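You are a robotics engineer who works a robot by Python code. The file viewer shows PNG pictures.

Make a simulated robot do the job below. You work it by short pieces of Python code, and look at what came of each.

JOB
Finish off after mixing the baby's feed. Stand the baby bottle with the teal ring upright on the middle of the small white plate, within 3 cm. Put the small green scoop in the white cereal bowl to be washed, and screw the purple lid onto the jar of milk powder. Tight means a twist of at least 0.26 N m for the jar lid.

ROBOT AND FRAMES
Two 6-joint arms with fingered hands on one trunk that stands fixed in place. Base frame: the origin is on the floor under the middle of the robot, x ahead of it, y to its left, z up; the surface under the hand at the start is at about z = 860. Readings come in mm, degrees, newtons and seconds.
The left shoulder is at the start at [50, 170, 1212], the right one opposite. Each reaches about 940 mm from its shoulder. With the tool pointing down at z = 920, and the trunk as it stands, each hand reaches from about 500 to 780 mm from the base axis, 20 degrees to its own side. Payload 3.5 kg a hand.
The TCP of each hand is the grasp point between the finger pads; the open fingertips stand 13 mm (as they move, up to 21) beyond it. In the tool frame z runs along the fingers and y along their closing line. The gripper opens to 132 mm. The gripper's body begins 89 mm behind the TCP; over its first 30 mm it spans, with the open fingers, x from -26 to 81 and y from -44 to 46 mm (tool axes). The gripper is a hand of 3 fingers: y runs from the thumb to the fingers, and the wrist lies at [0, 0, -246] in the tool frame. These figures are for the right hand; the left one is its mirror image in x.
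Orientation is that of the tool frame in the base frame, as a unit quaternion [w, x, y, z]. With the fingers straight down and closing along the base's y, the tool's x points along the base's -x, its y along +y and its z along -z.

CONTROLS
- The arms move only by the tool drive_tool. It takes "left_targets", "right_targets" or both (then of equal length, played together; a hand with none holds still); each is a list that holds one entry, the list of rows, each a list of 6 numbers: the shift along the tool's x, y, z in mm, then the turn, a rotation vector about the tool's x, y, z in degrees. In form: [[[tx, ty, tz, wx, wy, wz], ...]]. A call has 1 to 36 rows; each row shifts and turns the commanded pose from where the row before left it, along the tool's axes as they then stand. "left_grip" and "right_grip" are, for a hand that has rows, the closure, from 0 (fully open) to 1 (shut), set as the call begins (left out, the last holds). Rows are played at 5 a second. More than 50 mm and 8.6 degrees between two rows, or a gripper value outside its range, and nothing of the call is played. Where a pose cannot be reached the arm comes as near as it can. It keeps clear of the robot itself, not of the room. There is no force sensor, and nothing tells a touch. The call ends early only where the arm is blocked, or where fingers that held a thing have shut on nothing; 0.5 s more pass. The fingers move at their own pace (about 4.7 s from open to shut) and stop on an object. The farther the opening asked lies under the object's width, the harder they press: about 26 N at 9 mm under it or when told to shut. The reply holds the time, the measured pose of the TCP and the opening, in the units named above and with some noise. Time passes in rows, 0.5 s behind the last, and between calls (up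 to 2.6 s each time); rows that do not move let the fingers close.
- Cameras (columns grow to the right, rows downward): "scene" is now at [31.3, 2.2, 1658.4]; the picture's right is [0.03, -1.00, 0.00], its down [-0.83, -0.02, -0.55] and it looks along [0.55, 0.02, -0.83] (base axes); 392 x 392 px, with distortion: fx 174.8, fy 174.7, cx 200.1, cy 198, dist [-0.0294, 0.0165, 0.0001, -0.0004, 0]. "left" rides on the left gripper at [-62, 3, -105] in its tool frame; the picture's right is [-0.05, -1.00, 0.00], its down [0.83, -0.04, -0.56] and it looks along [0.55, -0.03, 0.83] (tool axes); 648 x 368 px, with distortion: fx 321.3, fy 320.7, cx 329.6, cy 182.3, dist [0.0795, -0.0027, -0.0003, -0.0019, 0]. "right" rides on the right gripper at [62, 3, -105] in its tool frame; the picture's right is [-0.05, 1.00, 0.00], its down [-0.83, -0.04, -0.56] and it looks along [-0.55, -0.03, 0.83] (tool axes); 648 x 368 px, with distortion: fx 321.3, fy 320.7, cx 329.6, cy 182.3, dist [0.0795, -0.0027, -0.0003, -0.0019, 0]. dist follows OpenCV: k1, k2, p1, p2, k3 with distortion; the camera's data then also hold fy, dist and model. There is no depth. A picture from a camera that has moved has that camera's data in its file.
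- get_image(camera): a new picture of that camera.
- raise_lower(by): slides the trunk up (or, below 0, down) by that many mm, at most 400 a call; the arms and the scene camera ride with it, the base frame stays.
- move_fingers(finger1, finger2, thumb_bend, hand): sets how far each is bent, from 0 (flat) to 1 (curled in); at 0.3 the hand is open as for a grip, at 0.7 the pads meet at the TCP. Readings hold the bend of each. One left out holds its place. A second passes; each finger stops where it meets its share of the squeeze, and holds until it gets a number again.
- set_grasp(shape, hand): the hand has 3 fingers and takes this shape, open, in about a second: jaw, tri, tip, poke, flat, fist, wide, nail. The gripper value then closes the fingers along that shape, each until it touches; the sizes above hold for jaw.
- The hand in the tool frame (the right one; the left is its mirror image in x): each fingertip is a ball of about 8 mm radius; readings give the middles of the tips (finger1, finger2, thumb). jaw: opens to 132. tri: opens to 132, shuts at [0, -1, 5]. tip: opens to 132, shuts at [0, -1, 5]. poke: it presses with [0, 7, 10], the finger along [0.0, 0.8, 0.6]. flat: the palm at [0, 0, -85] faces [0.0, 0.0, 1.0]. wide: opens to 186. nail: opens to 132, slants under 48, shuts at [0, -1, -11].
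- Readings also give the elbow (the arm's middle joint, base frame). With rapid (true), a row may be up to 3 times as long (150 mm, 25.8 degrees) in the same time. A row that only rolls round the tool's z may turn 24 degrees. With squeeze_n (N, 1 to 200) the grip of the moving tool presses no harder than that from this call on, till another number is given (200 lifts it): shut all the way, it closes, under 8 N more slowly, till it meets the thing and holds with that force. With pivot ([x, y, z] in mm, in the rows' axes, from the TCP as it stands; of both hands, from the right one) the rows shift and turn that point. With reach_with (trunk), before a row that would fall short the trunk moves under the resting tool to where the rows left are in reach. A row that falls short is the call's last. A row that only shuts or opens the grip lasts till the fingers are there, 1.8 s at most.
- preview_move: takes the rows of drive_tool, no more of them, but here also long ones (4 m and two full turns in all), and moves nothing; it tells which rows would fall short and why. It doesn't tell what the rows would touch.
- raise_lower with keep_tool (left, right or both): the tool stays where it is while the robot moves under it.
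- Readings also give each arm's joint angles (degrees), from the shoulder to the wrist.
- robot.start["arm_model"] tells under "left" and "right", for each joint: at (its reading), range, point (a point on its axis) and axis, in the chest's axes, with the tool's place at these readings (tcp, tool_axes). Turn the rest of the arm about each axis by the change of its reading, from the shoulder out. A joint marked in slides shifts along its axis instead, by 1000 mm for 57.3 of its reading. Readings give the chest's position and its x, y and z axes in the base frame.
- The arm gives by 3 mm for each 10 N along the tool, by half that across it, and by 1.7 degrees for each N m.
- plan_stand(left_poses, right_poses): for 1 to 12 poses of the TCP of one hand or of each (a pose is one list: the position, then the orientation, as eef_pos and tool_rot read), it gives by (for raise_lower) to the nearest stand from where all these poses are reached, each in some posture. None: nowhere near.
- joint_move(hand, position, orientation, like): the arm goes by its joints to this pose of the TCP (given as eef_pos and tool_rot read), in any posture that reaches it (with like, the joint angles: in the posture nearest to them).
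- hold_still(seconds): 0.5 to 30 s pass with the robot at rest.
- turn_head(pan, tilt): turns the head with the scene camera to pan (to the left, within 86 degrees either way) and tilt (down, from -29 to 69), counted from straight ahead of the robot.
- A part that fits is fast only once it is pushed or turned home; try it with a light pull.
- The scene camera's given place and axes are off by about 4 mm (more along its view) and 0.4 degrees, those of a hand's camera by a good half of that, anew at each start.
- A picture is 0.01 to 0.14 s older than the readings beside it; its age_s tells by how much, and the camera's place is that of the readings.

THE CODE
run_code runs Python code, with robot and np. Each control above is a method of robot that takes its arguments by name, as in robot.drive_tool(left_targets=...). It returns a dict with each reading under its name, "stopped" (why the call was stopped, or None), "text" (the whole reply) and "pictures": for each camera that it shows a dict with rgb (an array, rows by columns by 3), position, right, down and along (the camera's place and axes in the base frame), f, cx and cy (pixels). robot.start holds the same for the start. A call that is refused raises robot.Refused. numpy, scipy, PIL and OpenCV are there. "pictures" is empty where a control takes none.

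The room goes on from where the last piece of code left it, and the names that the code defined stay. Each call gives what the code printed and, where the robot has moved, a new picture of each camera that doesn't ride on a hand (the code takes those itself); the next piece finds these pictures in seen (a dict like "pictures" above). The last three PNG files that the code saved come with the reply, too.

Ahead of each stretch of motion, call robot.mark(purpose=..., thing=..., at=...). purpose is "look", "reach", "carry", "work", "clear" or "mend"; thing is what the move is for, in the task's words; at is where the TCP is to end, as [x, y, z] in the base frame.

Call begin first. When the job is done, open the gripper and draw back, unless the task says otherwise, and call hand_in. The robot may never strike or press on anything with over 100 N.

Request:
begin()

```text
The code runs in /workdir/runs/start0.
t: 0.0
left_eef_pos: [539.1, 329.9, 1204.9]
left_tool_rot: [0.0, 0.0, 1.0, 0.0]
left_gripper_width: 131.8
left_shape: jaw
left_bend: [0.3, 0.3, 0.3]
left_fingertips: [[-12.8, 74.1, 4.5], [11.7, 74.4, 4.9], [0.3, -74.8, 3.9]]
left_joint angles: [17.9, 115.1, 0.0, 8.5, 0.0, -115.1, 72.1]
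left_elbow: [453.4, 301.4, 1409.5]
right_eef_pos: [581.7, -217.0, 1201.4]
right_tool_rot: [0.0, 0.0, 1.0, -0.001]
right_gripper_width: 131.9
right_shape: jaw
right_bend: [0.3, 0.3, 0.3]
right_fingertips: [[11.8, 73.5, 4.4], [-12.1, 73.9, 5.6], [0.4, -74.9, 4.0]]
right_joint angles: [5.1, 114.0, 0.0, 9.5, 0.0, -114.0, -95.1]
right_elbow: [491.4, -206.8, 1411.6]
trunk travel left (down, up): [-697.0, 13.0]
chest position: [-2.1, 0.2, 1211.3]
chest axes: [[1.0, 0.0, -0.0002], [0.0, 1.0, -0.0001], [0.0002, 0.0001, 1.0]]
head pan, tilt: [1.6, 56.6]
at 0 s; pictures: scene
```

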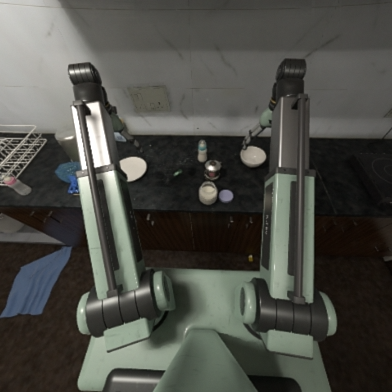

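```python
import numpy as np, cv2
from PIL import Image
print(robot.start.keys())
print(robot.start['text'])
print(robot.start['arm_model'])
P={}
for c in ['scene','left','right']:
    r=robot.get_image(camera=c)
    p=r['pictures'][c]
    P[c]=p
    print(c,{k:(v if k!='rgb' else v.shape) for k,v in p.items()})
im=Image.fromarray(P['scene']['rgb']).crop((90,110,310,230)).resize((1320,720),Image.LANCZOS); im.save('s.png')
Image.fromarray(P['left']['rgb']).resize((1296,736),Image.LANCZOS).save('l.png')
Image.fromarray(P['right']['rgb']).resize((1296,736),Image.LANCZOS).save('r.png')
```

```text
dict_keys(['stopped', 'text', 't', 'left_eef_pos', 'left_tool_rot', 'left_gripper_width', 'left_shape', 'left_bend', 'left_fingertips', 'left_joint angles', 'left_elbow', 'right_eef_pos', 'right_tool_rot', 'right_gripper_width', 'right_shape', 'right_bend', 'right_fingertips', 'right_joint angles', 'right_elbow', 'trunk travel left (down, up)', 'chest position', 'chest axes', 'head pan, tilt', 'pictures', 'arm_model'])
t: 0.0
left_eef_pos: [539.1, 329.9, 1204.9]
left_tool_rot: [0.0, 0.0, 1.0, 0.0]
left_gripper_width: 131.8
left_shape: jaw
left_bend: [0.3, 0.3, 0.3]
left_fingertips: [[-12.8, 74.1, 4.5], [11.7, 74.4, 4.9], [0.3, -74.8, 3.9]]
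left_joint angles: [17.9, 115.1, 0.0, 8.5, 0.0, -115.1, 72.1]
left_elbow: [453.4, 301.4, 1409.5]
right_eef_pos: [581.7, -217.0, 1201.4]
right_tool_rot: [0.0, 0.0, 1.0, -0.001]
right_gripper_width: 131.9
right_shape: jaw
right_bend: [0.3, 0.3, 0.3]
right_fingertips: [[11.8, 73.5, 4.4], [-12.1, 73.9, 5.6], [0.4, -74.9, 4.0]]
right_joint angles: [5.1, 114.0, 0.0, 9.5, 0.0, -114.0, -95.1]
right_elbow: [491.4, -206.8, 1411.6]
trunk travel left (down, up): [-697.0, 13.0]
chest position: [-2.1, 0.2, 1211.3]
chest axes: [[1.0, 0.0, -0.0002], [0.0, 1.0, -0.0001], [0.0002, 0.0001, 1.0]]
head pan, tilt: [1.6, 56.6]
{'left': {'at': [17.93, 115.13, 0.01, 8.46, 0.0, -115.13, 72.07], 'range': [[-107.0, 107.0], [38.0, 138.0], [0.0, 0.0], [0.0, 16.0], [-164.0, 164.0], [-115.0, 115.0], [-172.0, 172.0]], 'point': [[49.8, 169.9, -129.3], [49.8, 169.8, 0.7], [308.2, 253.4, 128.2], [452.7, 300.1, 199.5], [452.7, 300.1, 199.5], [538.8, 328.0, 241.9], [538.8, 328.0, 176.9]], 'axis': [[-0.0002, -0.0001, 1.0], [0.3078, -0.9515, -0.0001], [0.0, 0.0, 0.0], [0.8613, 0.2786, 0.4249], [-0.8613, -0.2786, -0.4249], [0.3078, -0.9515, -0.0001], [-0.0002, -0.0002, 1.0]], 'slides': [False, False, False, True, False, False, False], 'tcp': [538.8, 328.0, -4.4], 'tool_axes': [[-1.0, 0.0, -0.0002], [0.0, 1.0, 0.0002], [0.0002, 0.0002, -1.0]]}, 'right': {'at': [5.14, 113.97, 0.0, 9.48, 0.0, -113.97, -95.14], 'range': [[-107.0, 107.0], [38.0, 138.0], [0.0, 0.0], [0.0, 16.0], [-164.0, 164.0], [-115.0, 115.0], [-172.0, 172.0]], 'point': [[49.8, -170.1, -129.3], [49.8, -170.2, 0.7], [322.8, -194.7, 122.6], [491.6, -209.9, 198.0], [491.6, -209.9, 198.0], [582.6, -218.1, 238.6], [582.6, -218.1, 173.6]], 'axis': [[0.0002, 0.0001, -1.0], [-0.0895, -0.996, -0.0001], [0.0, 0.0, 0.0], [0.91, -0.0819, 0.4064], [0.91, -0.0819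, 0.4064], [-0.0896, -0.996, -0.0001], [0.0001, 0.0001, -1.0]], 'slides': [False, False, False, True, False, False, False], 'tcp': [582.6, -218.1, -7.7], 'tool_axes': [[-1.0, 0.0, -0.0001], [0.0, 1.0, 0.0001], [0.0001, 0.0001, -1.0]]}}
scene {'position': array([  31.3,    2.2, 1658.4]), 'right': array([ 2.790e-02, -9.996e-01,  1.000e-04]), 'down': array([-0.8346, -0.0234, -0.5504]), 'along': array([ 0.5502,  0.0153, -0.8349]), 'f': 174.8, 'cx': 200.1, 'cy': 198.0, 'fy': 174.7, 'dist': array([-0.0294,  0.0165,  0.0001, -0.0004,  0.    ]), 'model': 'radial', 'age_s': 0.036, 'rgb': (392, 392, 3)}
left {'position': array([ 600.4,  330.8, 1308.8]), 'right': array([ 5.230e-02, -9.987e-01,  7.000e-04]), 'down': array([-0.8304, -0.0431,  0.5554]), 'along': array([-0.5546, -0.0296, -0.8316]), 'f': 321.3, 'cx': 329.6, 'cy': 182.3, 'fy': 320.7, 'dist': array([ 0.0795, -0.0027, -0.0003, -0.0019,  0.    ]), 'model': 'radial', 'age_s': 0.044, 'rgb': (368, 648, 3)}
right {'position': array([ 520.7, -213.3, 1307. ]), 'right': array([ 0.0522,  0.9986, -0.0015]), 'down': array([ 0.8312, -0.0426,  0.5543]), 'along': array([ 0.5536, -0.0301, -0.8323]), 'f': 321.3, 'cx': 329.6, 'cy': 182.3, 'fy': 320.7, 'dist': array([ 0.0795, -0.0027, -0.0003, -0.0019,  0.    ]), 'model': 'radial', 'age_s': 0.053, 'rgb': (368, 648, 3)}
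at 0 s; pictures: s.png, l.png, r.png
```

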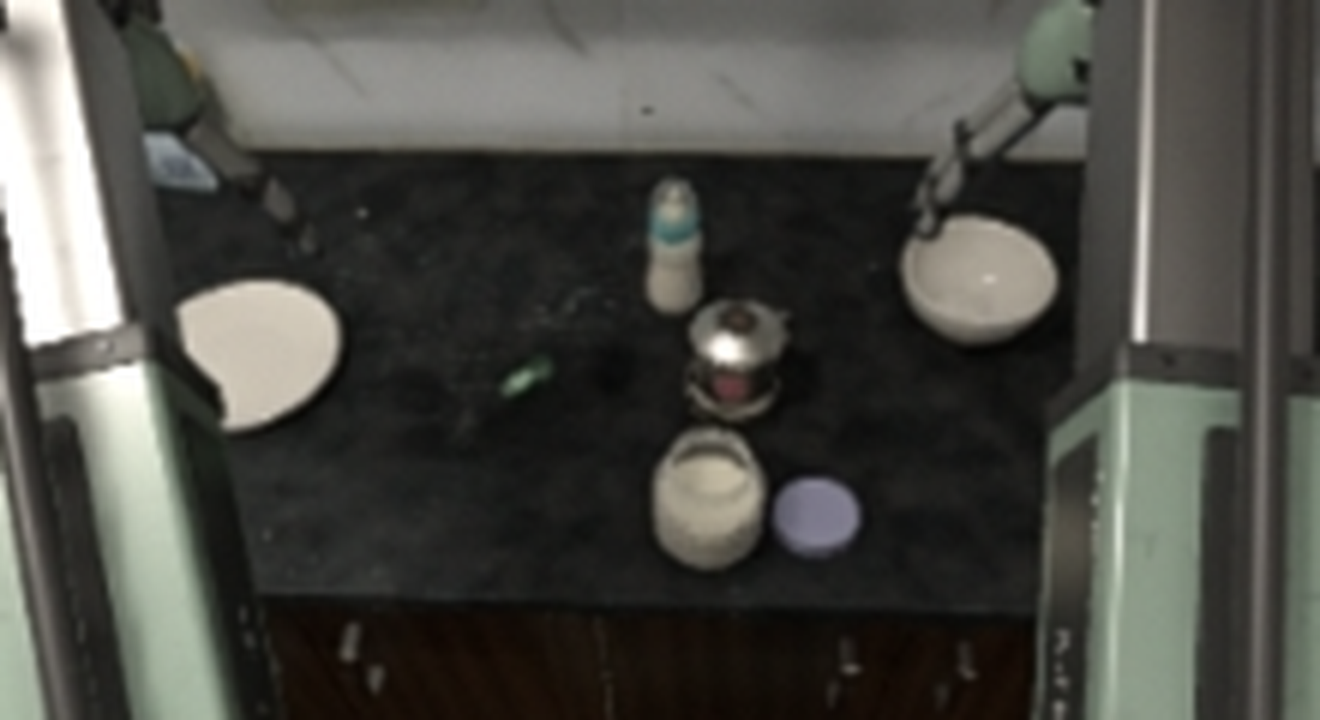

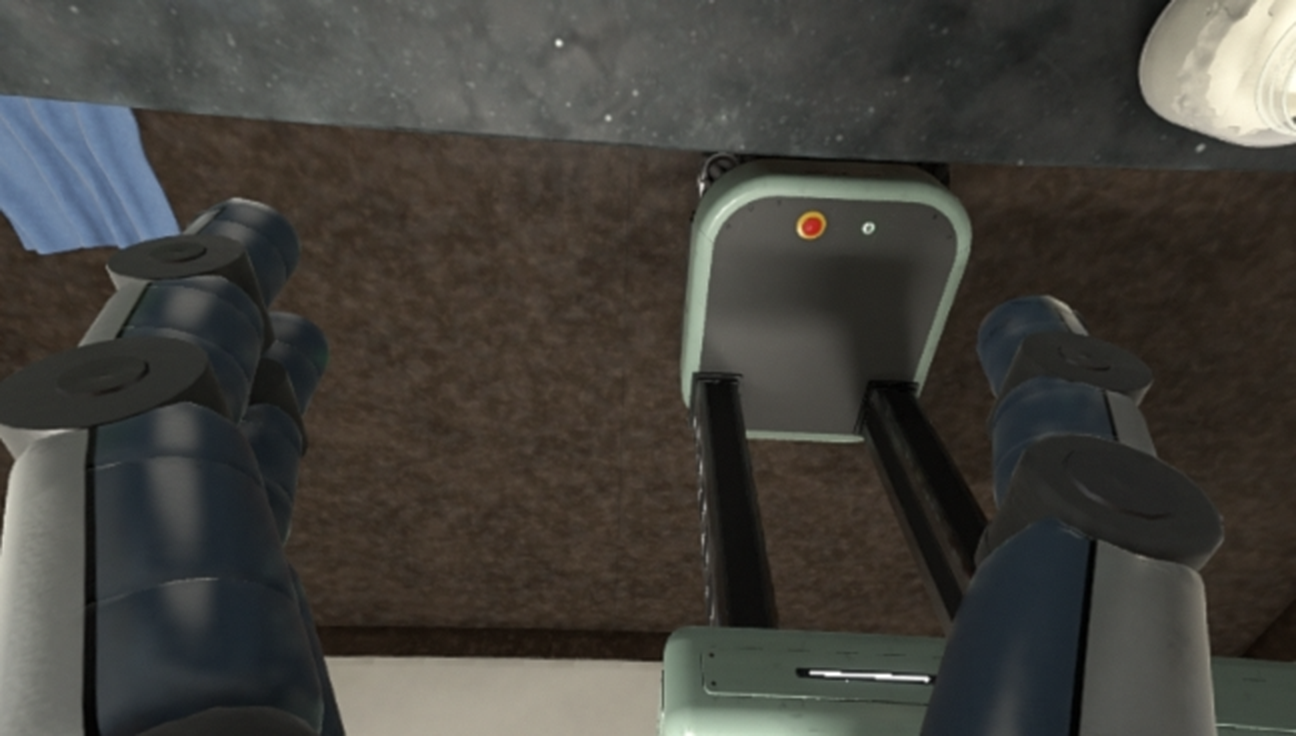

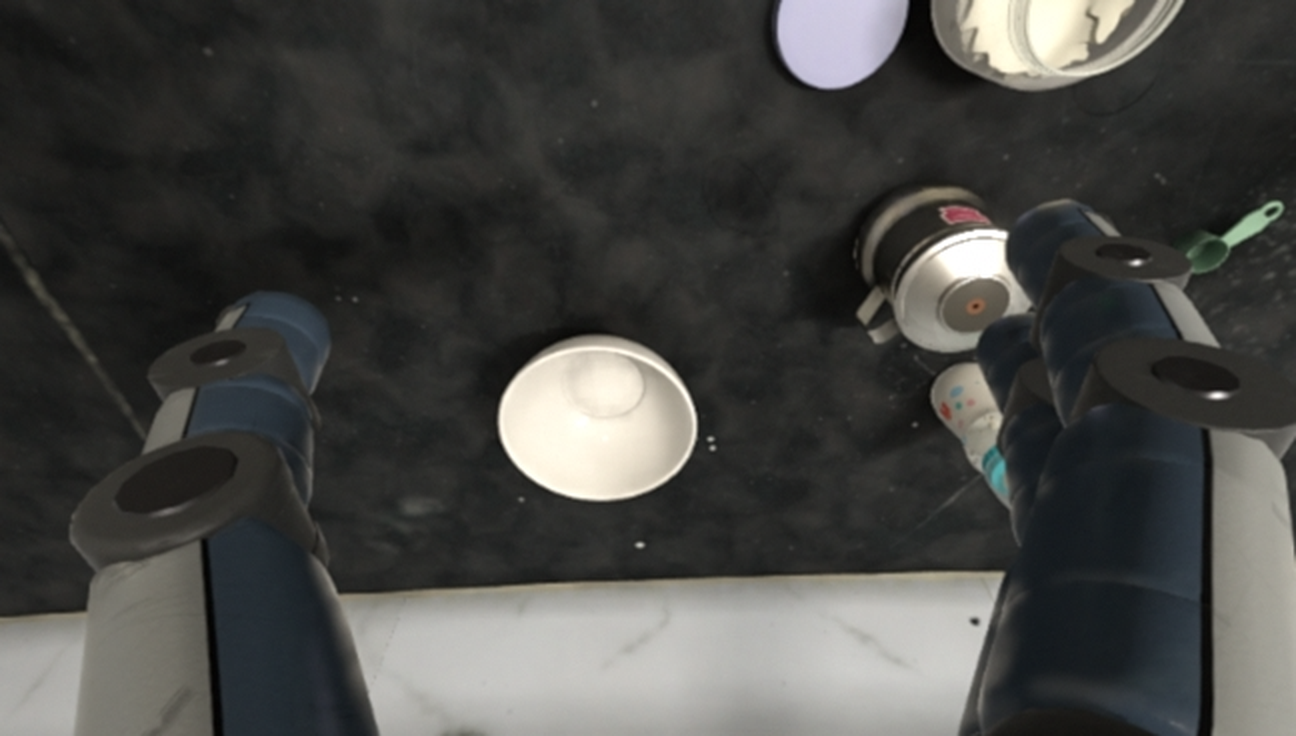

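```python
from scipy.spatial.transform import Rotation as Rot
def K(p): return np.array([[p['f'],0,p['cx']],[0,p.get('fy',p['f']),p['cy']],[0,0,1.]])
def Rc(p):
    M=np.array([p['right'],p['down'],p['along']],float)
    u,s,vt=np.linalg.svd(M); return u@vt
def ray(p,u,v):
    x=cv2.undistortPoints(np.array([[[u,v]]],float),K(p),np.array(p['dist'],float))[0,0]
    d=Rc(p).T@np.array([x[0],x[1],1.]); return d/np.linalg.norm(d)
def onz(p,u,v,z):
    d=ray(p,u,v); o=np.array(p['position'],float); return o+d*(z-o[2])/d[2]
def proj(p,X):
    X=np.atleast_2d(np.array(X,float)); Y=(X-np.array(p['position']))@Rc(p).T
    uv,_=cv2.projectPoints(Y.reshape(-1,1,3),np.zeros(3),np.zeros(3),K(p),np.array(p['dist'],float)); return uv[:,0]
def tri(*obs):
    A=np.zeros((3,3));b=np.zeros(3);L=[]
    for p,u,v in obs:
        d=ray(p,u,v);o=np.array(p['position'],float);M=np.eye(3)-np.outer(d,d);A+=M;b+=M@o;L.append((M,o))
    X=np.linalg.solve(A,b);return X,[round(float(np.linalg.norm(M@(X-o))),1) for M,o in L]
def crop(p,box,s,name,pts=None,gain=1.0,grid=10):
    x0,y0,x1,y1=box
    a=p['rgb'].astype(np.float32)
    if gain!=1: a=255*(a/255)**(1/gain)
    a=np.clip(a,0,255).astype(np.uint8)
    im=cv2.resize(a[y0:y1,x0:x1],None,fx=s,fy=s,interpolation=cv2.INTER_CUBIC)
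    im=np.ascontiguousarray(im)
    if grid:
      for x in range((x0//grid+1)*grid,x1,grid):
        X=int((x-x0+.5)*s); cv2.line(im,(X,0),(X,8),(255,255,0),1); cv2.putText(im,str(x),(X-12,20),0,0.35,(255,255,0),1)
      for y in range((y0//grid+1)*grid,y1,grid):
        Y=int((y-y0+.5)*s); cv2.line(im,(0,Y),(8,Y),(255,255,0),1); cv2.putText(im,str(y),(10,Y+4),0,0.35,(255,255,0),1)
    if pts is not None:
        for q in np.atleast_2d(pts):
            if abs(q[0])<5000 and abs(q[1])<5000: cv2.circle(im,(int(round((q[0]-x0+.5)*s-.5)),int(round((q[1]-y0+.5)*s-.5))),1,(255,0,0),-1)
    Image.fromarray(im).save(name)
def circ(c,r,n=60):
    t=np.linspace(0,2*np.pi,n,endpoint=False); return np.array(c,float)+np.c_[r*np.cos(t),r*np.sin(t),0*t]
# average scene pics
def avg(cam,n=8):
    ps=[robot.get_image(camera=cam)['pictures'][cam] for i in range(n)]
    p=dict(ps[-1]); p['rgb']=np.mean([q['rgb'].astype(float) for q in ps],0).round().astype(np.uint8)
    for k in ['position','right','down','along']: p[k]=np.mean([q[k] for q in ps],0)
    return p
r=robot.get_image(camera='scene'); print(r['text'])
S0=avg('scene',4); R0=avg('right',3); L0=avg('left',3)
r=robot.get_image(camera='scene'); print(r['text'])
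crop(S0,(0,90,392,270),4,'s.png',gain=1.4,grid=20)
crop(S0,(165,130,245,210),12,'s2.png',gain=1.4)
crop(R0,(370,0,648,270),4,'r.png',gain=1.2,grid=20)
```

```text
taken
taken
at 0 s; pictures: s.png, s2.png, r.png
```

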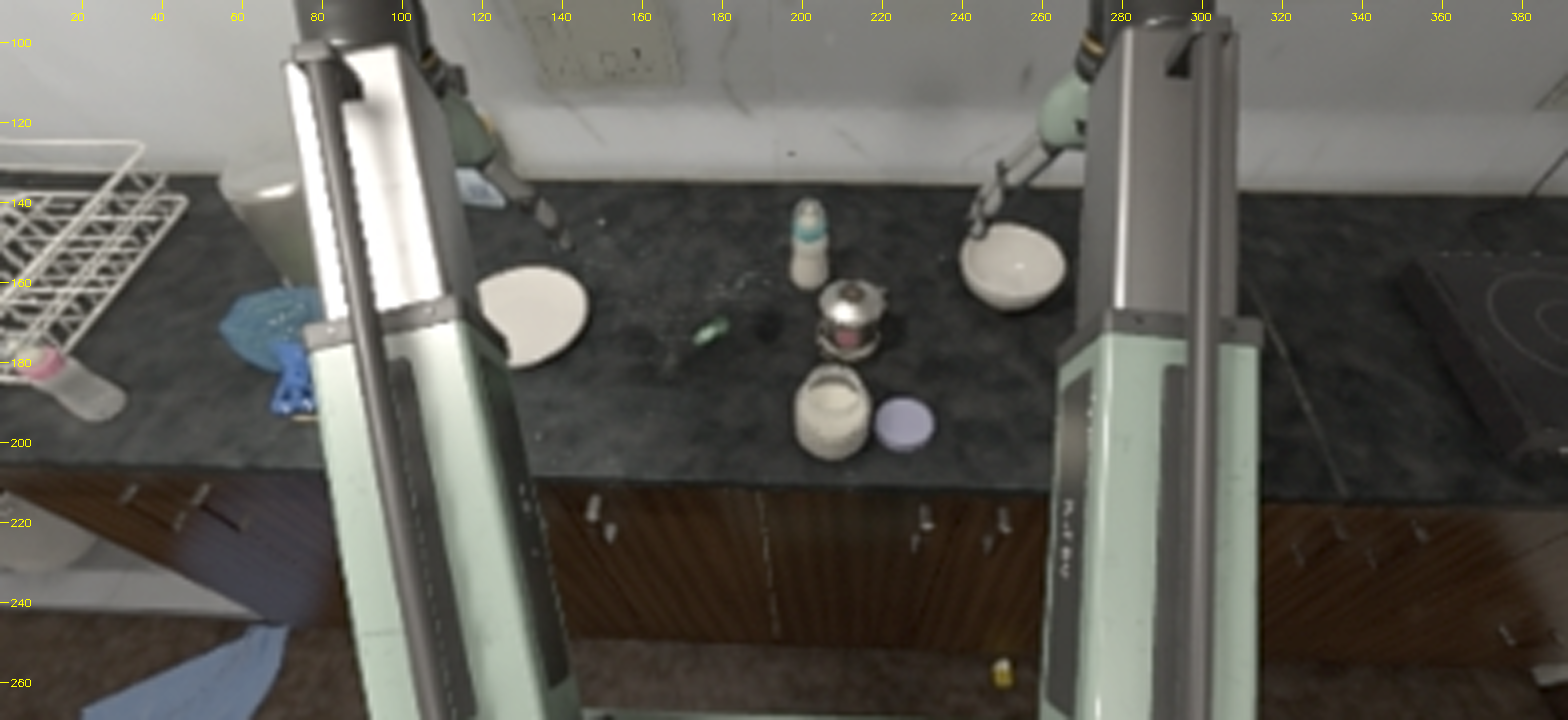

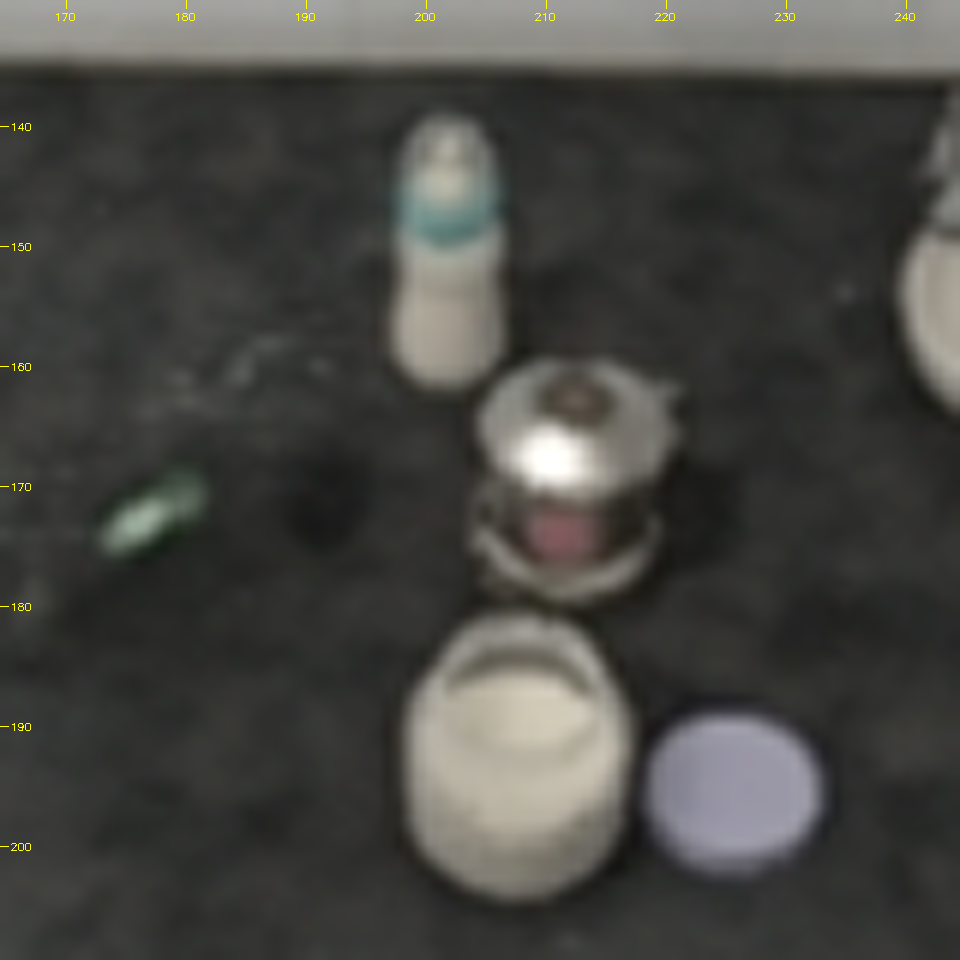

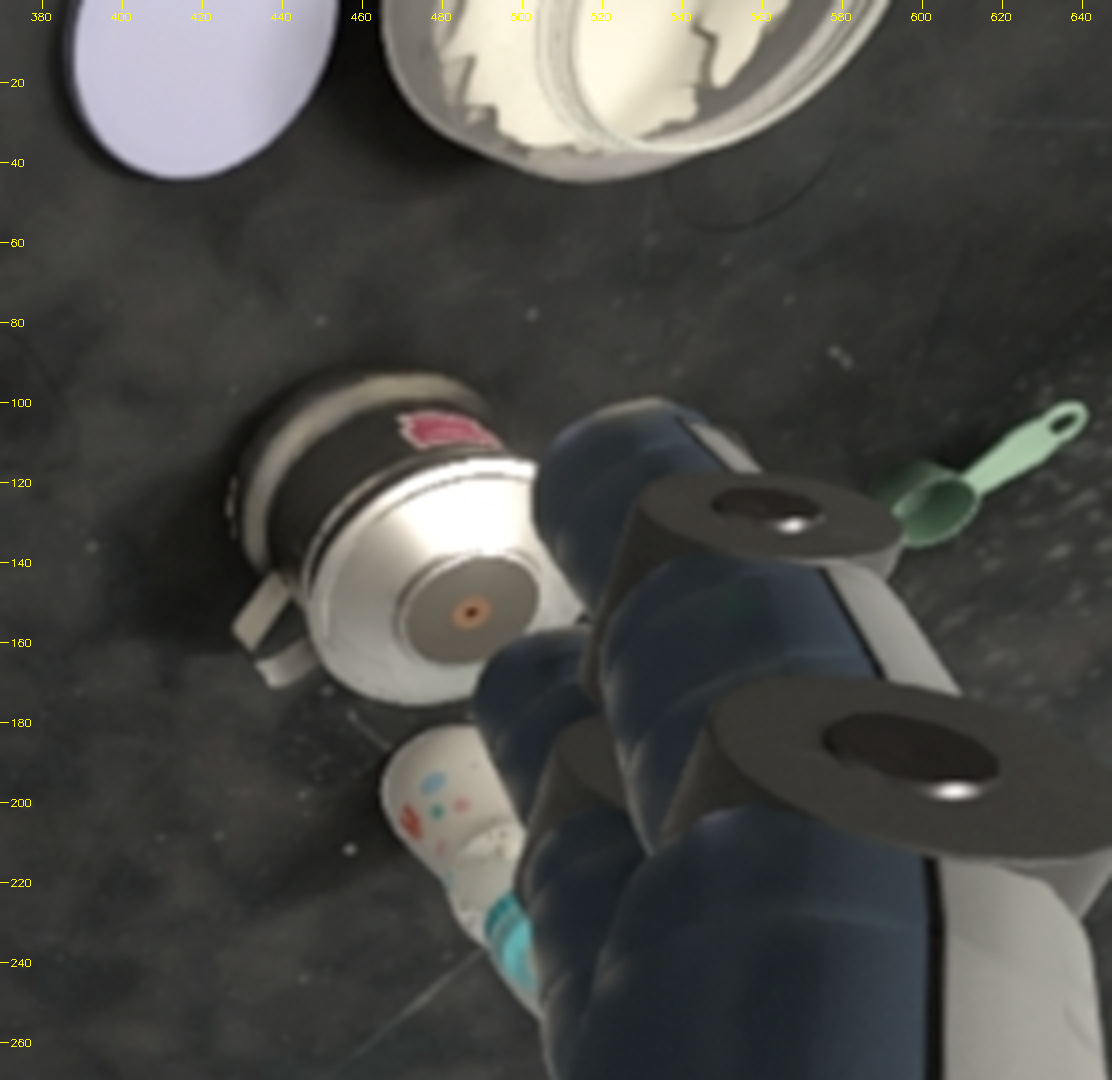

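```python
np.set_printoptions(precision=1,suppress=True)
print('knob',tri((S0,212.4,162.7),(R0,487.3,152.2)))
print('speck',tri((S0,235,153.8),(R0,355.5,222)))
print('wall dot',tri((S0,197.4,127.8),(R0,487,310.5)))
print('scoop cup',tri((S0,179.7,170.5),(R0,603,127.5)))
print('scoop tip',tri((S0,173.6,175),(R0,638,103)))
print('bowl',tri((S0,252.8,154.2),(R0,298.7,211)))
for z in [860,875]:
  print(z,'lid',onz(S0,225.6,195,z),onz(S0,218.2,195,z),onz(S0,233,195,z),onz(R0,416,44,z),onz(R0,388,14,z))
print('bottle base front',onz(S0,201.7,162,860),onz(S0,197,157.5,870),onz(S0,206.6,157.5,870))
print('jar front',onz(S0,207.5,204.6,860))
print('plate',onz(S0,131,168,865),onz(S0,146.6,166,875),onz(S0,134,156,875),onz(S0,128,181,875))
print('edge',onz(S0,200,210.5,860),onz(S0,130,208.5,860),onz(L0,300,72,860),onz(L0,600,83,860))
print('wall',onz(S0,200,135.3,860),onz(R0,320,289,860))
crop(S0,(100,130,190,200),12,'s.png',gain=1.0)
crop(L0,(500,0,648,100),8,'l.png',gain=1.0)
crop(R0,(230,150,370,270),8,'r.png',gain=1.0)
```

```text
knob (array([705.9, -45.1, 981.2]), [0.2, 0.2])
speck (array([ 864.9, -190.8,  906. ]), [2.2, 2.2])
wall dot (array([1074.4,   49.6,  932.7]), [3.9, 3.9])
scoop cup (array([728.4, 141.8, 890.1]), [0.3, 0.3])
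scoop tip (array([700.2, 175.8, 881.9]), [0.7, 0.7])
bowl (array([ 771.9, -267.3,  989.3]), [1.9, 1.9])
860 lid [ 581.3 -123.8  860. ] [580.1 -82.8 860. ] [ 582.5 -164.8  860. ] [ 611.  -107.8  860. ] [ 575.3 -145.4  860. ]
875 lid [ 571.  -121.4  875. ] [569.8 -81.2 875. ] [ 572.1 -161.7  875. ] [ 608.  -111.3  875. ] [ 573.5 -147.7  875. ]
bottle base front [831.1  14.3 860. ] [860.3  45.1 870. ] [862.  -16.2 870. ]
jar front [516.3 -23.9 860. ]
plate [763.7 448.5 865. ] [773.3 350.8 875. ] [858.6 449.5 875. ] [653.3 435.1 875. ]
edge [479.2  15.2 860. ] [480.6 385.1 860. ] [478.7 364.2 860. ] [479.  -37.6 860. ]
wall [1098.3   32.6  860. ] [1089.4 -263.9  860. ]
at 0 s; pictures: s.png, l.png, r.png
```

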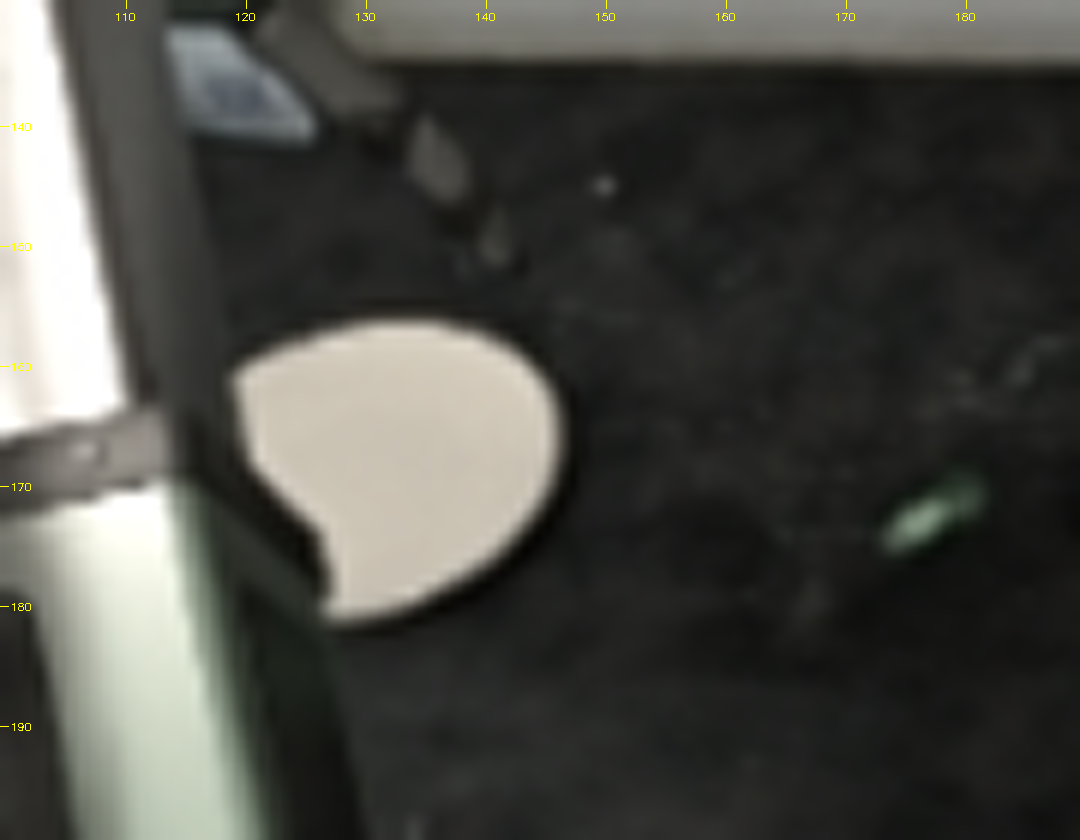

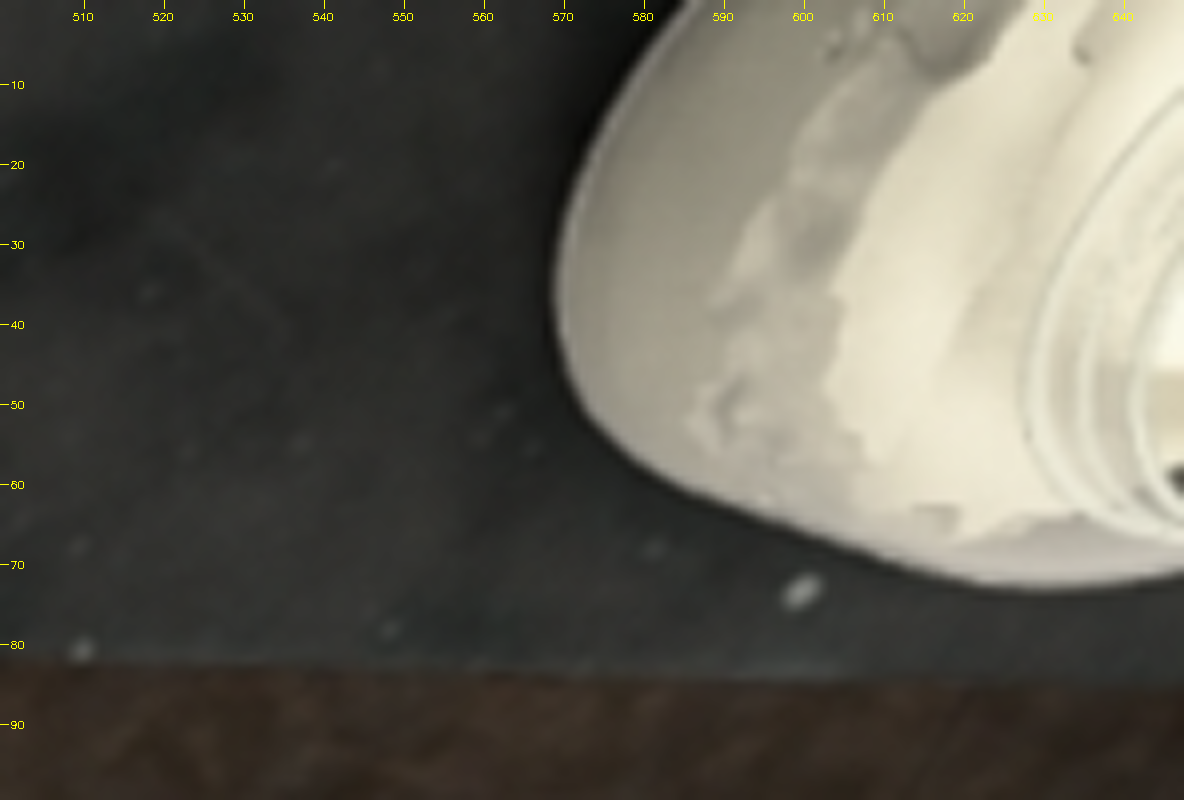

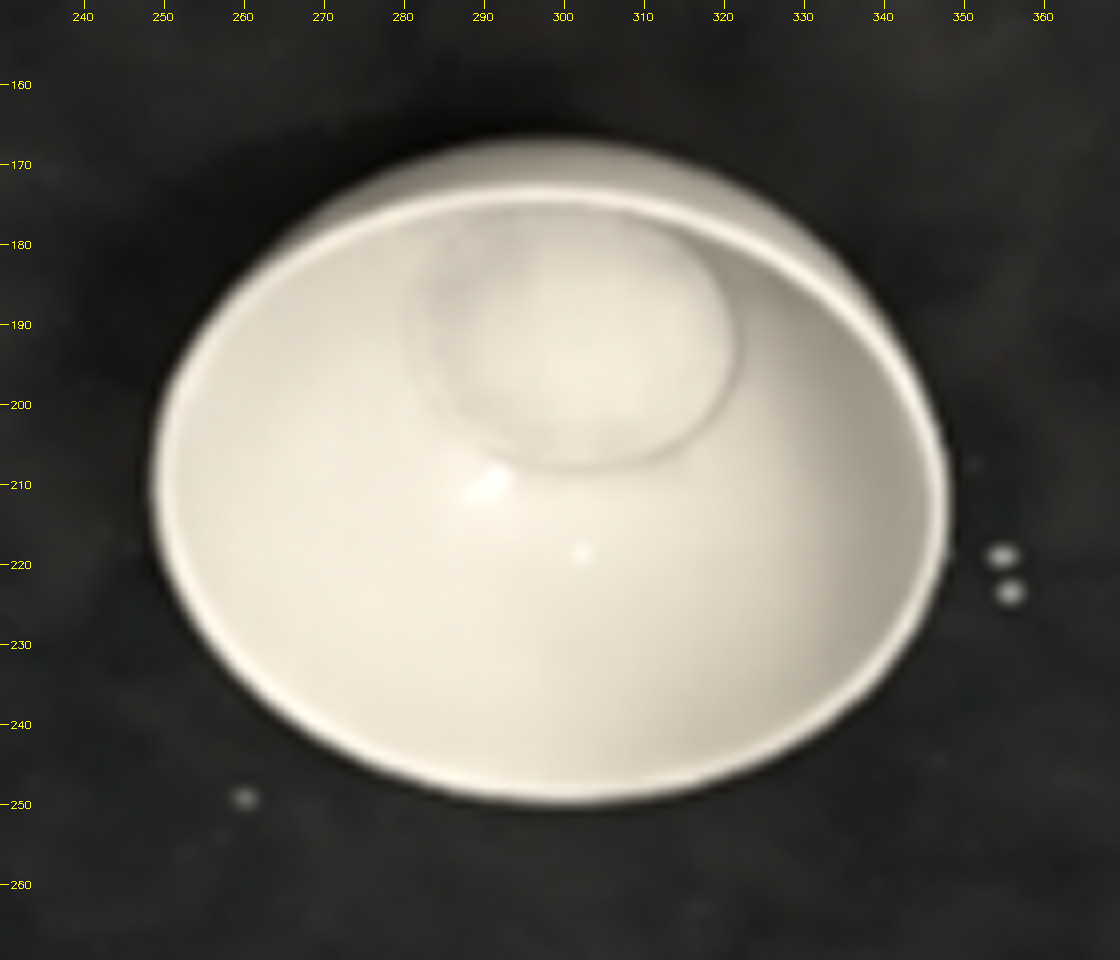

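```python
from scipy.optimize import least_squares
from scipy.spatial.transform import Slerp
AM=robot.start['arm_model']
def q2R(q): return Rot.from_quat([q[1],q[2],q[3],q[0]])
def R2q(R): q=R.as_quat(); return [float(q[3]),float(q[0]),float(q[1]),float(q[2])]
last=robot.start
def fk(h,q,chest=None):
    m=AM[h]; p=np.array(m['tcp'],float); R=np.array(m['tool_axes'],float).T
    for i in range(6,-1,-1):
        a=np.array(m['axis'][i]); d=q[i]-m['at'][i]
        if np.linalg.norm(a)<.5: continue
        if m['slides'][i]: p=p+a*d*1000/57.3
        else:
            Q=Rot.from_rotvec(a*np.radians(d)).as_matrix(); o=np.array(m['point'][i]); p=o+Q@(p-o); R=Q@R
    return p+np.array(last['chest position'] if chest is None else chest),Rot.from_matrix(R)
def ik(h,p,R,q0=None,chest=None):
    q0=np.array(last[h+'_joint angles'] if q0 is None else q0,float)
    idx=[0,1,3,4,5,6]
    def f(x):
        q=q0.copy();q[idx]=x;pp,RR=fk(h,q,chest);return np.r_[pp-p,200*(RR*R.inv()).as_rotvec()]
    s=least_squares(f,q0[idx]);q=q0.copy();q[idx]=s.x;return q
RD=q2R([0,0,1,0])
def ori(az=0,tilt=0,roll=0):
    # fingers leaned from straight down by tilt toward azimuth az; roll about tool z
    return Rot.from_euler('z',az,degrees=True)*Rot.from_euler('y',-tilt,degrees=True)*RD*Rot.from_euler('z',roll,degrees=True)
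CMD={h:(np.array(last[h+'_eef_pos'],float),q2R(last[h+'_tool_rot'])) for h in ['left','right']}
def meas(h,r=None):
    r=r or last; return np.array(r[h+'_eef_pos'],float),q2R(r[h+'_tool_rot'])
def dense(start,wps,blend=0.0,mm=45,deg=7.5):
    W=[start]+[(np.array(p,float),R) for p,R in wps]
    c=[0]
    for a,b in zip(W[:-1],W[1:]): c.append(c[-1]+max(np.linalg.norm(b[0]-a[0])/mm,np.degrees((b[1]*a[1].inv()).magnitude())/deg,1e-3))
    c=np.array(c); sl=Slerp(c,Rot.concatenate([w[1] for w in W])); Pp=np.array([w[0] for w in W])
    def at(s):
        w=min(blend,s,c[-1]-s); ss=np.clip(np.linspace(s-w,s+w,11),0,c[-1])
        return np.array([np.interp(ss,c,Pp[:,k]).mean() for k in range(3)]), sl(ss).mean()
    return at,c[-1]
def timing(n):
    v=np.ones(n)
    if n>=5: v[0]=v[-1]=.35; v[1]=v[-2]=.75
    elif n>=3: v[0]=v[-1]=.6
    return np.cumsum(v)/v.sum(), v.sum()
def nrows(L):
    n=1
    while timing(n)[1]<L: n+=1
    return n
def torows(start,poses):
    rows=[];p,R=start
    for p2,R2 in poses:
        rows.append([float(x) for x in np.r_[R.inv().apply(p2-p),np.degrees((R.inv()*R2).as_rotvec())]]);p,R=p2,R2
    return rows
def plan(left=None,right=None,blend=1.0,mm=42,deg=7.5,n=None):
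    D={h:dense(CMD[h],w,blend,mm,deg) for h,w in (('left',left),('right',right)) if w}
    n=n or max(nrows(d[1]) for d in D.values())
    return {h:[d[0](s*d[1]) for s in timing(n)[0]] for h,d in D.items()}
def check(pl,every=1,chest=None):
    for h,ps in pl.items():
        q=None
        for i,(p,R) in enumerate(ps):
            q=ik(h,p,R,q,chest); bad=[j for j in range(7) if not AM[h]['range'][j][0]-.2<=q[j]<=AM[h]['range'][j][1]+.2]
            if i%every==0 or bad or i==len(ps)-1: print(h,i,p,q,'BAD %s'%bad if bad else '')
def preview(pl):
    print(robot.preview_move(**{h+'_targets':[torows(CMD[h],ps)] for h,ps in pl.items()})['text'])
def show(hs=('left','right')):
    print('t',last['t'],'stopped',last['stopped'],'chest',last['chest position'])
    for h in hs:
        p,R=meas(h); print(h,p,'err',p-CMD[h][0],'rot err',np.round(np.degrees((R*CMD[h][1].inv()).as_rotvec()),2).tolist(),'w',last[h+'_gripper_width'],'bend',last[h+'_bend'],'tips',last[h+'_fingertips'],'q',last[h+'_joint angles'])
def go(pl,quiet=False,**kw):
    global last
    r=robot.drive_tool(**{h+'_targets':[torows(CMD[h],ps)] for h,ps in pl.items()},**kw)
    last=r
    for h,ps in pl.items(): CMD[h]=ps[-1]
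    if r['stopped']: print(r['text'])
    if not quiet: show(list(pl))
    return r
def hold(h,n=1,**kw): return go({h:[CMD[h]]*n},**kw)
def fitcirc(pts):
    pts=np.array(pts); A=np.c_[2*pts[:,0],2*pts[:,1],np.ones(len(pts))]; s=np.linalg.lstsq(A,(pts[:,:2]**2).sum(1),rcond=None)[0]
    r=np.sqrt(s[2]+s[0]**2+s[1]**2); return np.array([s[0],s[1],r]), np.std(np.hypot(pts[:,0]-s[0],pts[:,1]-s[1]))
pl_px=[(119,161),(125,157.6),(133,156),(140,157.4),(145,161.5),(146.3,166),(144.5,171.5),(140,176.8),(133,180.3),(128,181)]
for z in (870,880): print('plate',z,fitcirc([onz(S0,*q,z) for q in pl_px]))
bw=[(248.5,210),(259,185),(297,172.3),(330,183),(348.3,212),(335,239),(299,250),(265,241)]
for z in (920,930,940,950): print('bowl',z,fitcirc([onz(R0,*q,z) for q in bw]), onz(S0,252.8,154.2,z))
def atx(p,u,v,x): d=ray(p,u,v);o=p['position'];return o+d*(x-o[0])/d[0]
print('bottle top',atx(S0,201.8,138.8,872),'ring bottom',atx(S0,201.8,149.8,836))
pts=np.vstack([circ([860,14,z],r) for z,r in [(865,28),(900,28),(975,24),(1010,15)]])
crop(R0,(440,160,540,280),7,'r.png',pts=proj(R0,pts))
crop(S0,(185,130,220,170),20,'s.png',pts=proj(S0,pts))
Rb=ori(-30,62)
B=np.array([860,14,935.])
pre=B-Rb.apply([0,0,130])
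pl=plan(left=[(pre,Rb)]); check(pl); preview(pl)
print(ik('left',B,Rb), ik('left',np.array([757,450,945.]),ori(10,62)))
```

```text
plate 870 (array([758.2, 455. , 103.2]), np.float64(1.5381085606824927))
plate 880 (array([748.9, 449.2, 101.9]), np.float64(1.5185993196793537))
bowl 920 (array([ 836. , -279. ,   77.2]), np.float64(1.052121119649676)) [ 846.7 -296.5  920. ]
bowl 930 (array([ 827.9, -277.3,   75.2]), np.float64(1.0249345274107036)) [ 835.6 -292.4  930. ]
bowl 940 (array([ 819.7, -275.6,   73.2]), np.float64(0.9977479351717667)) [ 824.6 -288.4  940. ]
bowl 950 (array([ 811.6, -273.9,   71.2]), np.float64(0.9705613429328648)) [ 813.6 -284.3  950. ]
bottle top [ 872.    15.7 1005.6] ring bottom [836.   14.5 955.2]
left 0 [ 546.7  321.  1197.7] [  17.4  114.3    0.     8.2    1.3 -112.5   72.2] 
left 1 [ 563.   302.  1182.4] [  16.1  113.     0.     7.5    3.8 -107.2   72.3] 
left 2 [ 584.7  276.7 1161.9] [ 14.3 110.8   0.    6.6   6.9 -99.8  72. ] 
left 3 [ 606.4  251.3 1141.4] [ 12.6 108.1   0.    5.8   9.9 -91.8  70.9] 
left 4 [ 628.1  226.  1120.9] [ 10.9 105.    0.    5.1  12.9 -83.4  69.1] 
left 5 [ 649.8  200.6 1100.5] [  9.2 101.4   0.    4.6  16.2 -74.6  66.4] 
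left 6 [ 671.6  175.3 1080. ] [  7.6  97.4   0.    4.3  20.  -65.6  62.6] 
left 7 [ 693.3  150.  1059.5] [  5.9  93.1   0.    4.3  24.9 -56.6  57.3] 
left 8 [ 715.   124.6 1039. ] [  4.3  88.5   0.    4.7  31.6 -48.   50.1] 
left 9 [ 736.7   99.3 1018.6] [  2.8  84.    0.    5.4  40.8 -40.3  39.9] 
left 10 [ 753.    80.3 1003.2] [  1.6  80.7   0.    6.1  50.  -35.6  29.8] 
left 11 [760.6  71.4 996. ] [  1.1  79.2   0.    6.5  55.  -33.8  24.3] 
every row is in reach
left fingertips at the last pose, as now bent (base frame): [[806.0, 129.0, 1006.0], [796.0, 134.0, 984.0], [726.0, 3.0, 995.0]]
[ -4.3  75.5   0.   13.   56.2 -27.4  24.3] [ 26.1  74.6   0.    8.7  47.  -19.5  37. ]
at 0 s; pictures: scene, r.png, s.png
```

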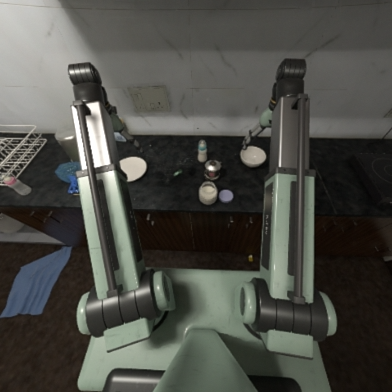

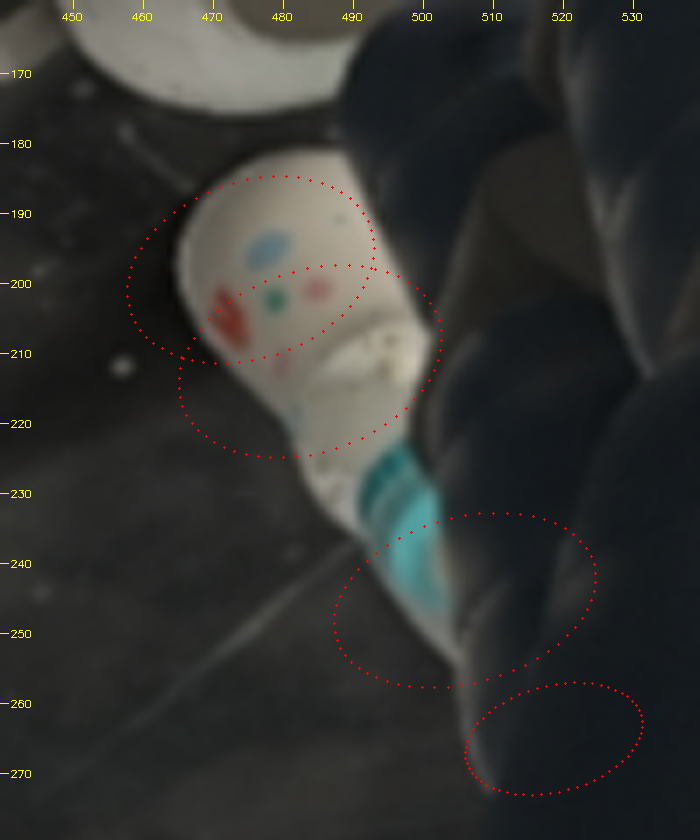

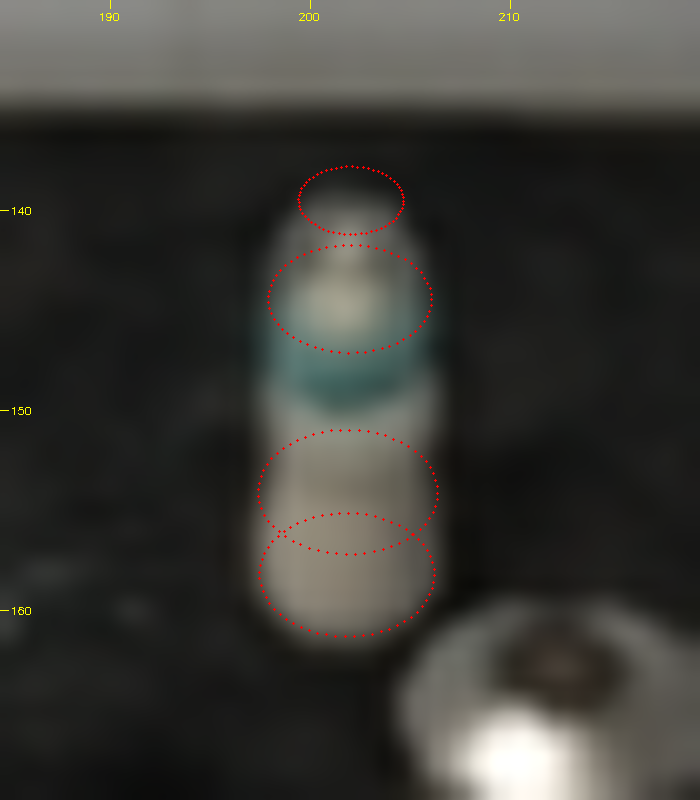

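```python
Rb=ori(-35,64)
B=np.array([854,23,922.])
pre=B-Rb.apply([0,0,115])+[0,0,15]
pl=plan(left=[(pre,Rb)])
robot.mark(purpose='reach',thing='baby bottle with the teal ring',at=B.tolist())
go(pl,left_grip=0.2)
L1=avg('left',3);S1=avg('scene',3)
crop(L1,(0,0,648,368),2,'l.png',grid=20)
crop(S1,(80,120,280,220),7,'s.png',grid=10)
```

```text
t 3.9 stopped None chest [-2.0, -0.0, 1211.3]
left [769.3  83.3 987.9] err [-0.   1.   0.5] rot err [0.09, 0.19, 0.03] w 104.2 bend [0.38, 0.38, 0.39] tips [[-12.3, 61.0, 5.2], [12.0, 60.0, 4.8], [-0.1, -61.2, 4.3]] q [4.2, 78.1, 0.0, 7.5, 62.9, -39.5, 13.8]
at 4 s; pictures: scene, l.png, s.png
```

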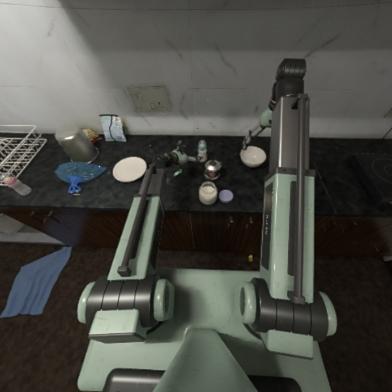

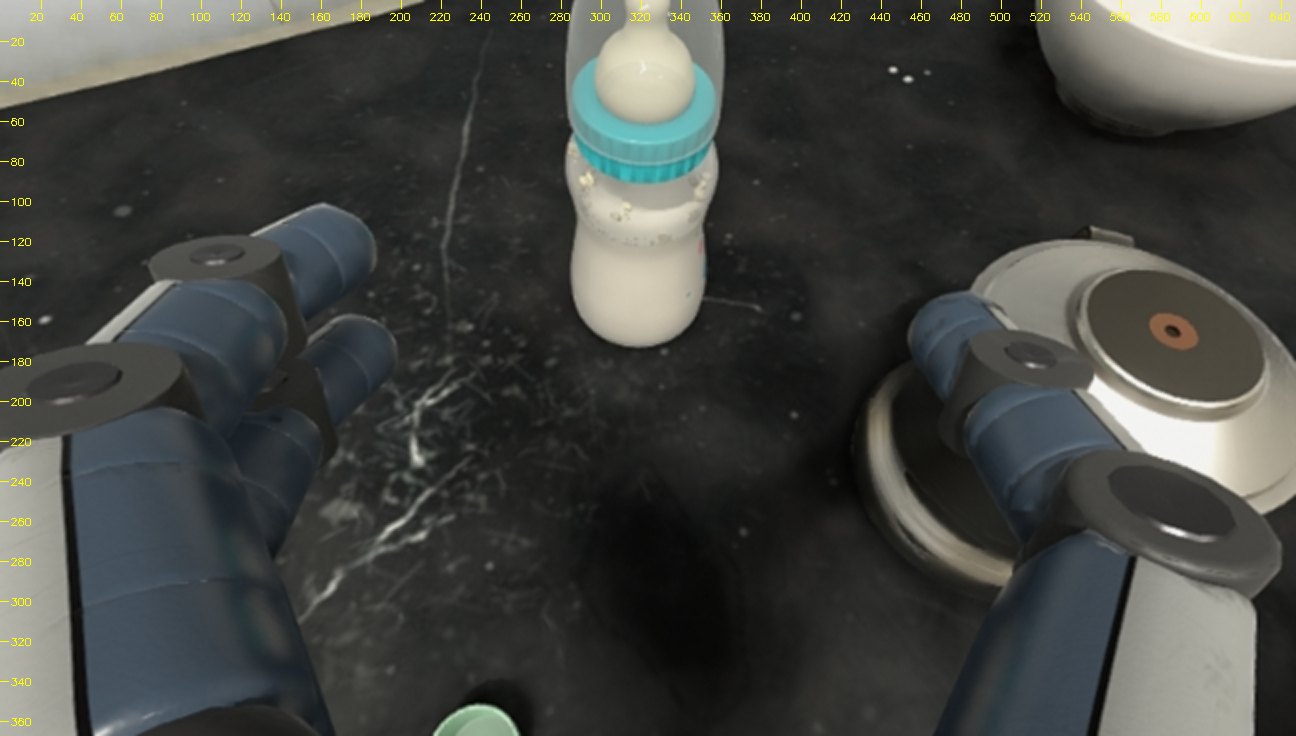

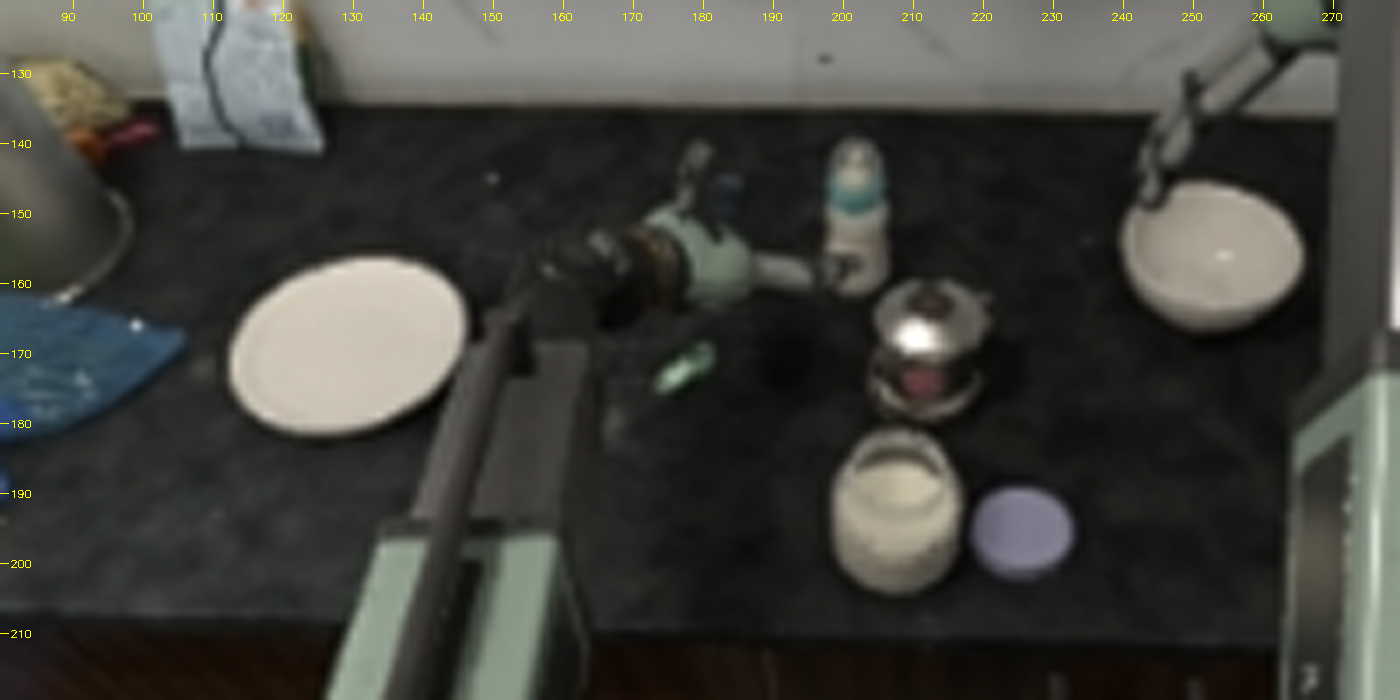

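```python
print('speck a',tri((L1,446.3,34.6),(R0,355.8,223.5)))
print('speck b',tri((L1,453.7,39.2),(R0,354.8,219)))
print('knob',tri((L1,586,165.3),(R0,487.3,152.2)))
print('knob S',proj(S1,tri((L1,586,165.3),(R0,487.3,152.2))[0]))
crop(L1,(260,0,380,190),5,'l.png',grid=10)
base=[(286,140),(289,153),(297,164),(307,170.5),(319,173),(332,170.5),(342,164),(350,152),(352.5,140)]
for z in (860,865,870,875): print(z,fitcirc([onz(L1,*q,z) for q in base]))
ring=[(286.5,48),(292,60),(304,67),(321,70),(339,67),(351,60),(356.5,49),(352,37),(291,36)]
for z in (950,960,970,980): print(z,fitcirc([onz(L1,*q,z) for q in ring]))
```

```text
speck a (array([ 916. , -186.1,  854.5]), [0.3, 0.3])
speck b (array([ 905.5, -187.8,  854.3]), [0.5, 0.5])
knob (array([717.4, -34.8, 960.9]), [0.1, 0.1])
knob S [[210.3 163.8]]
860 (array([859.3,  25. ,  29.3]), np.float64(0.8086190212644931))
865 (array([856.2,  27.2,  28.7]), np.float64(0.7911164450466751))
870 (array([853.1,  29.3,  28.1]), np.float64(0.77361386882887))
875 (array([850. ,  31.4,  27.4]), np.float64(0.7561112926111019))
950 (array([870. ,  18.4,  22.8]), np.float64(0.45721646456223247))
960 (array([859.1,  25.8,  21.2]), np.float64(0.4247897649469597))
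970 (array([848.2,  33.2,  19.6]), np.float64(0.3923630653323108))
980 (array([837.3,  40.6,  18. ]), np.float64(0.35993636571787696))
at 4 s; pictures: l.png
```

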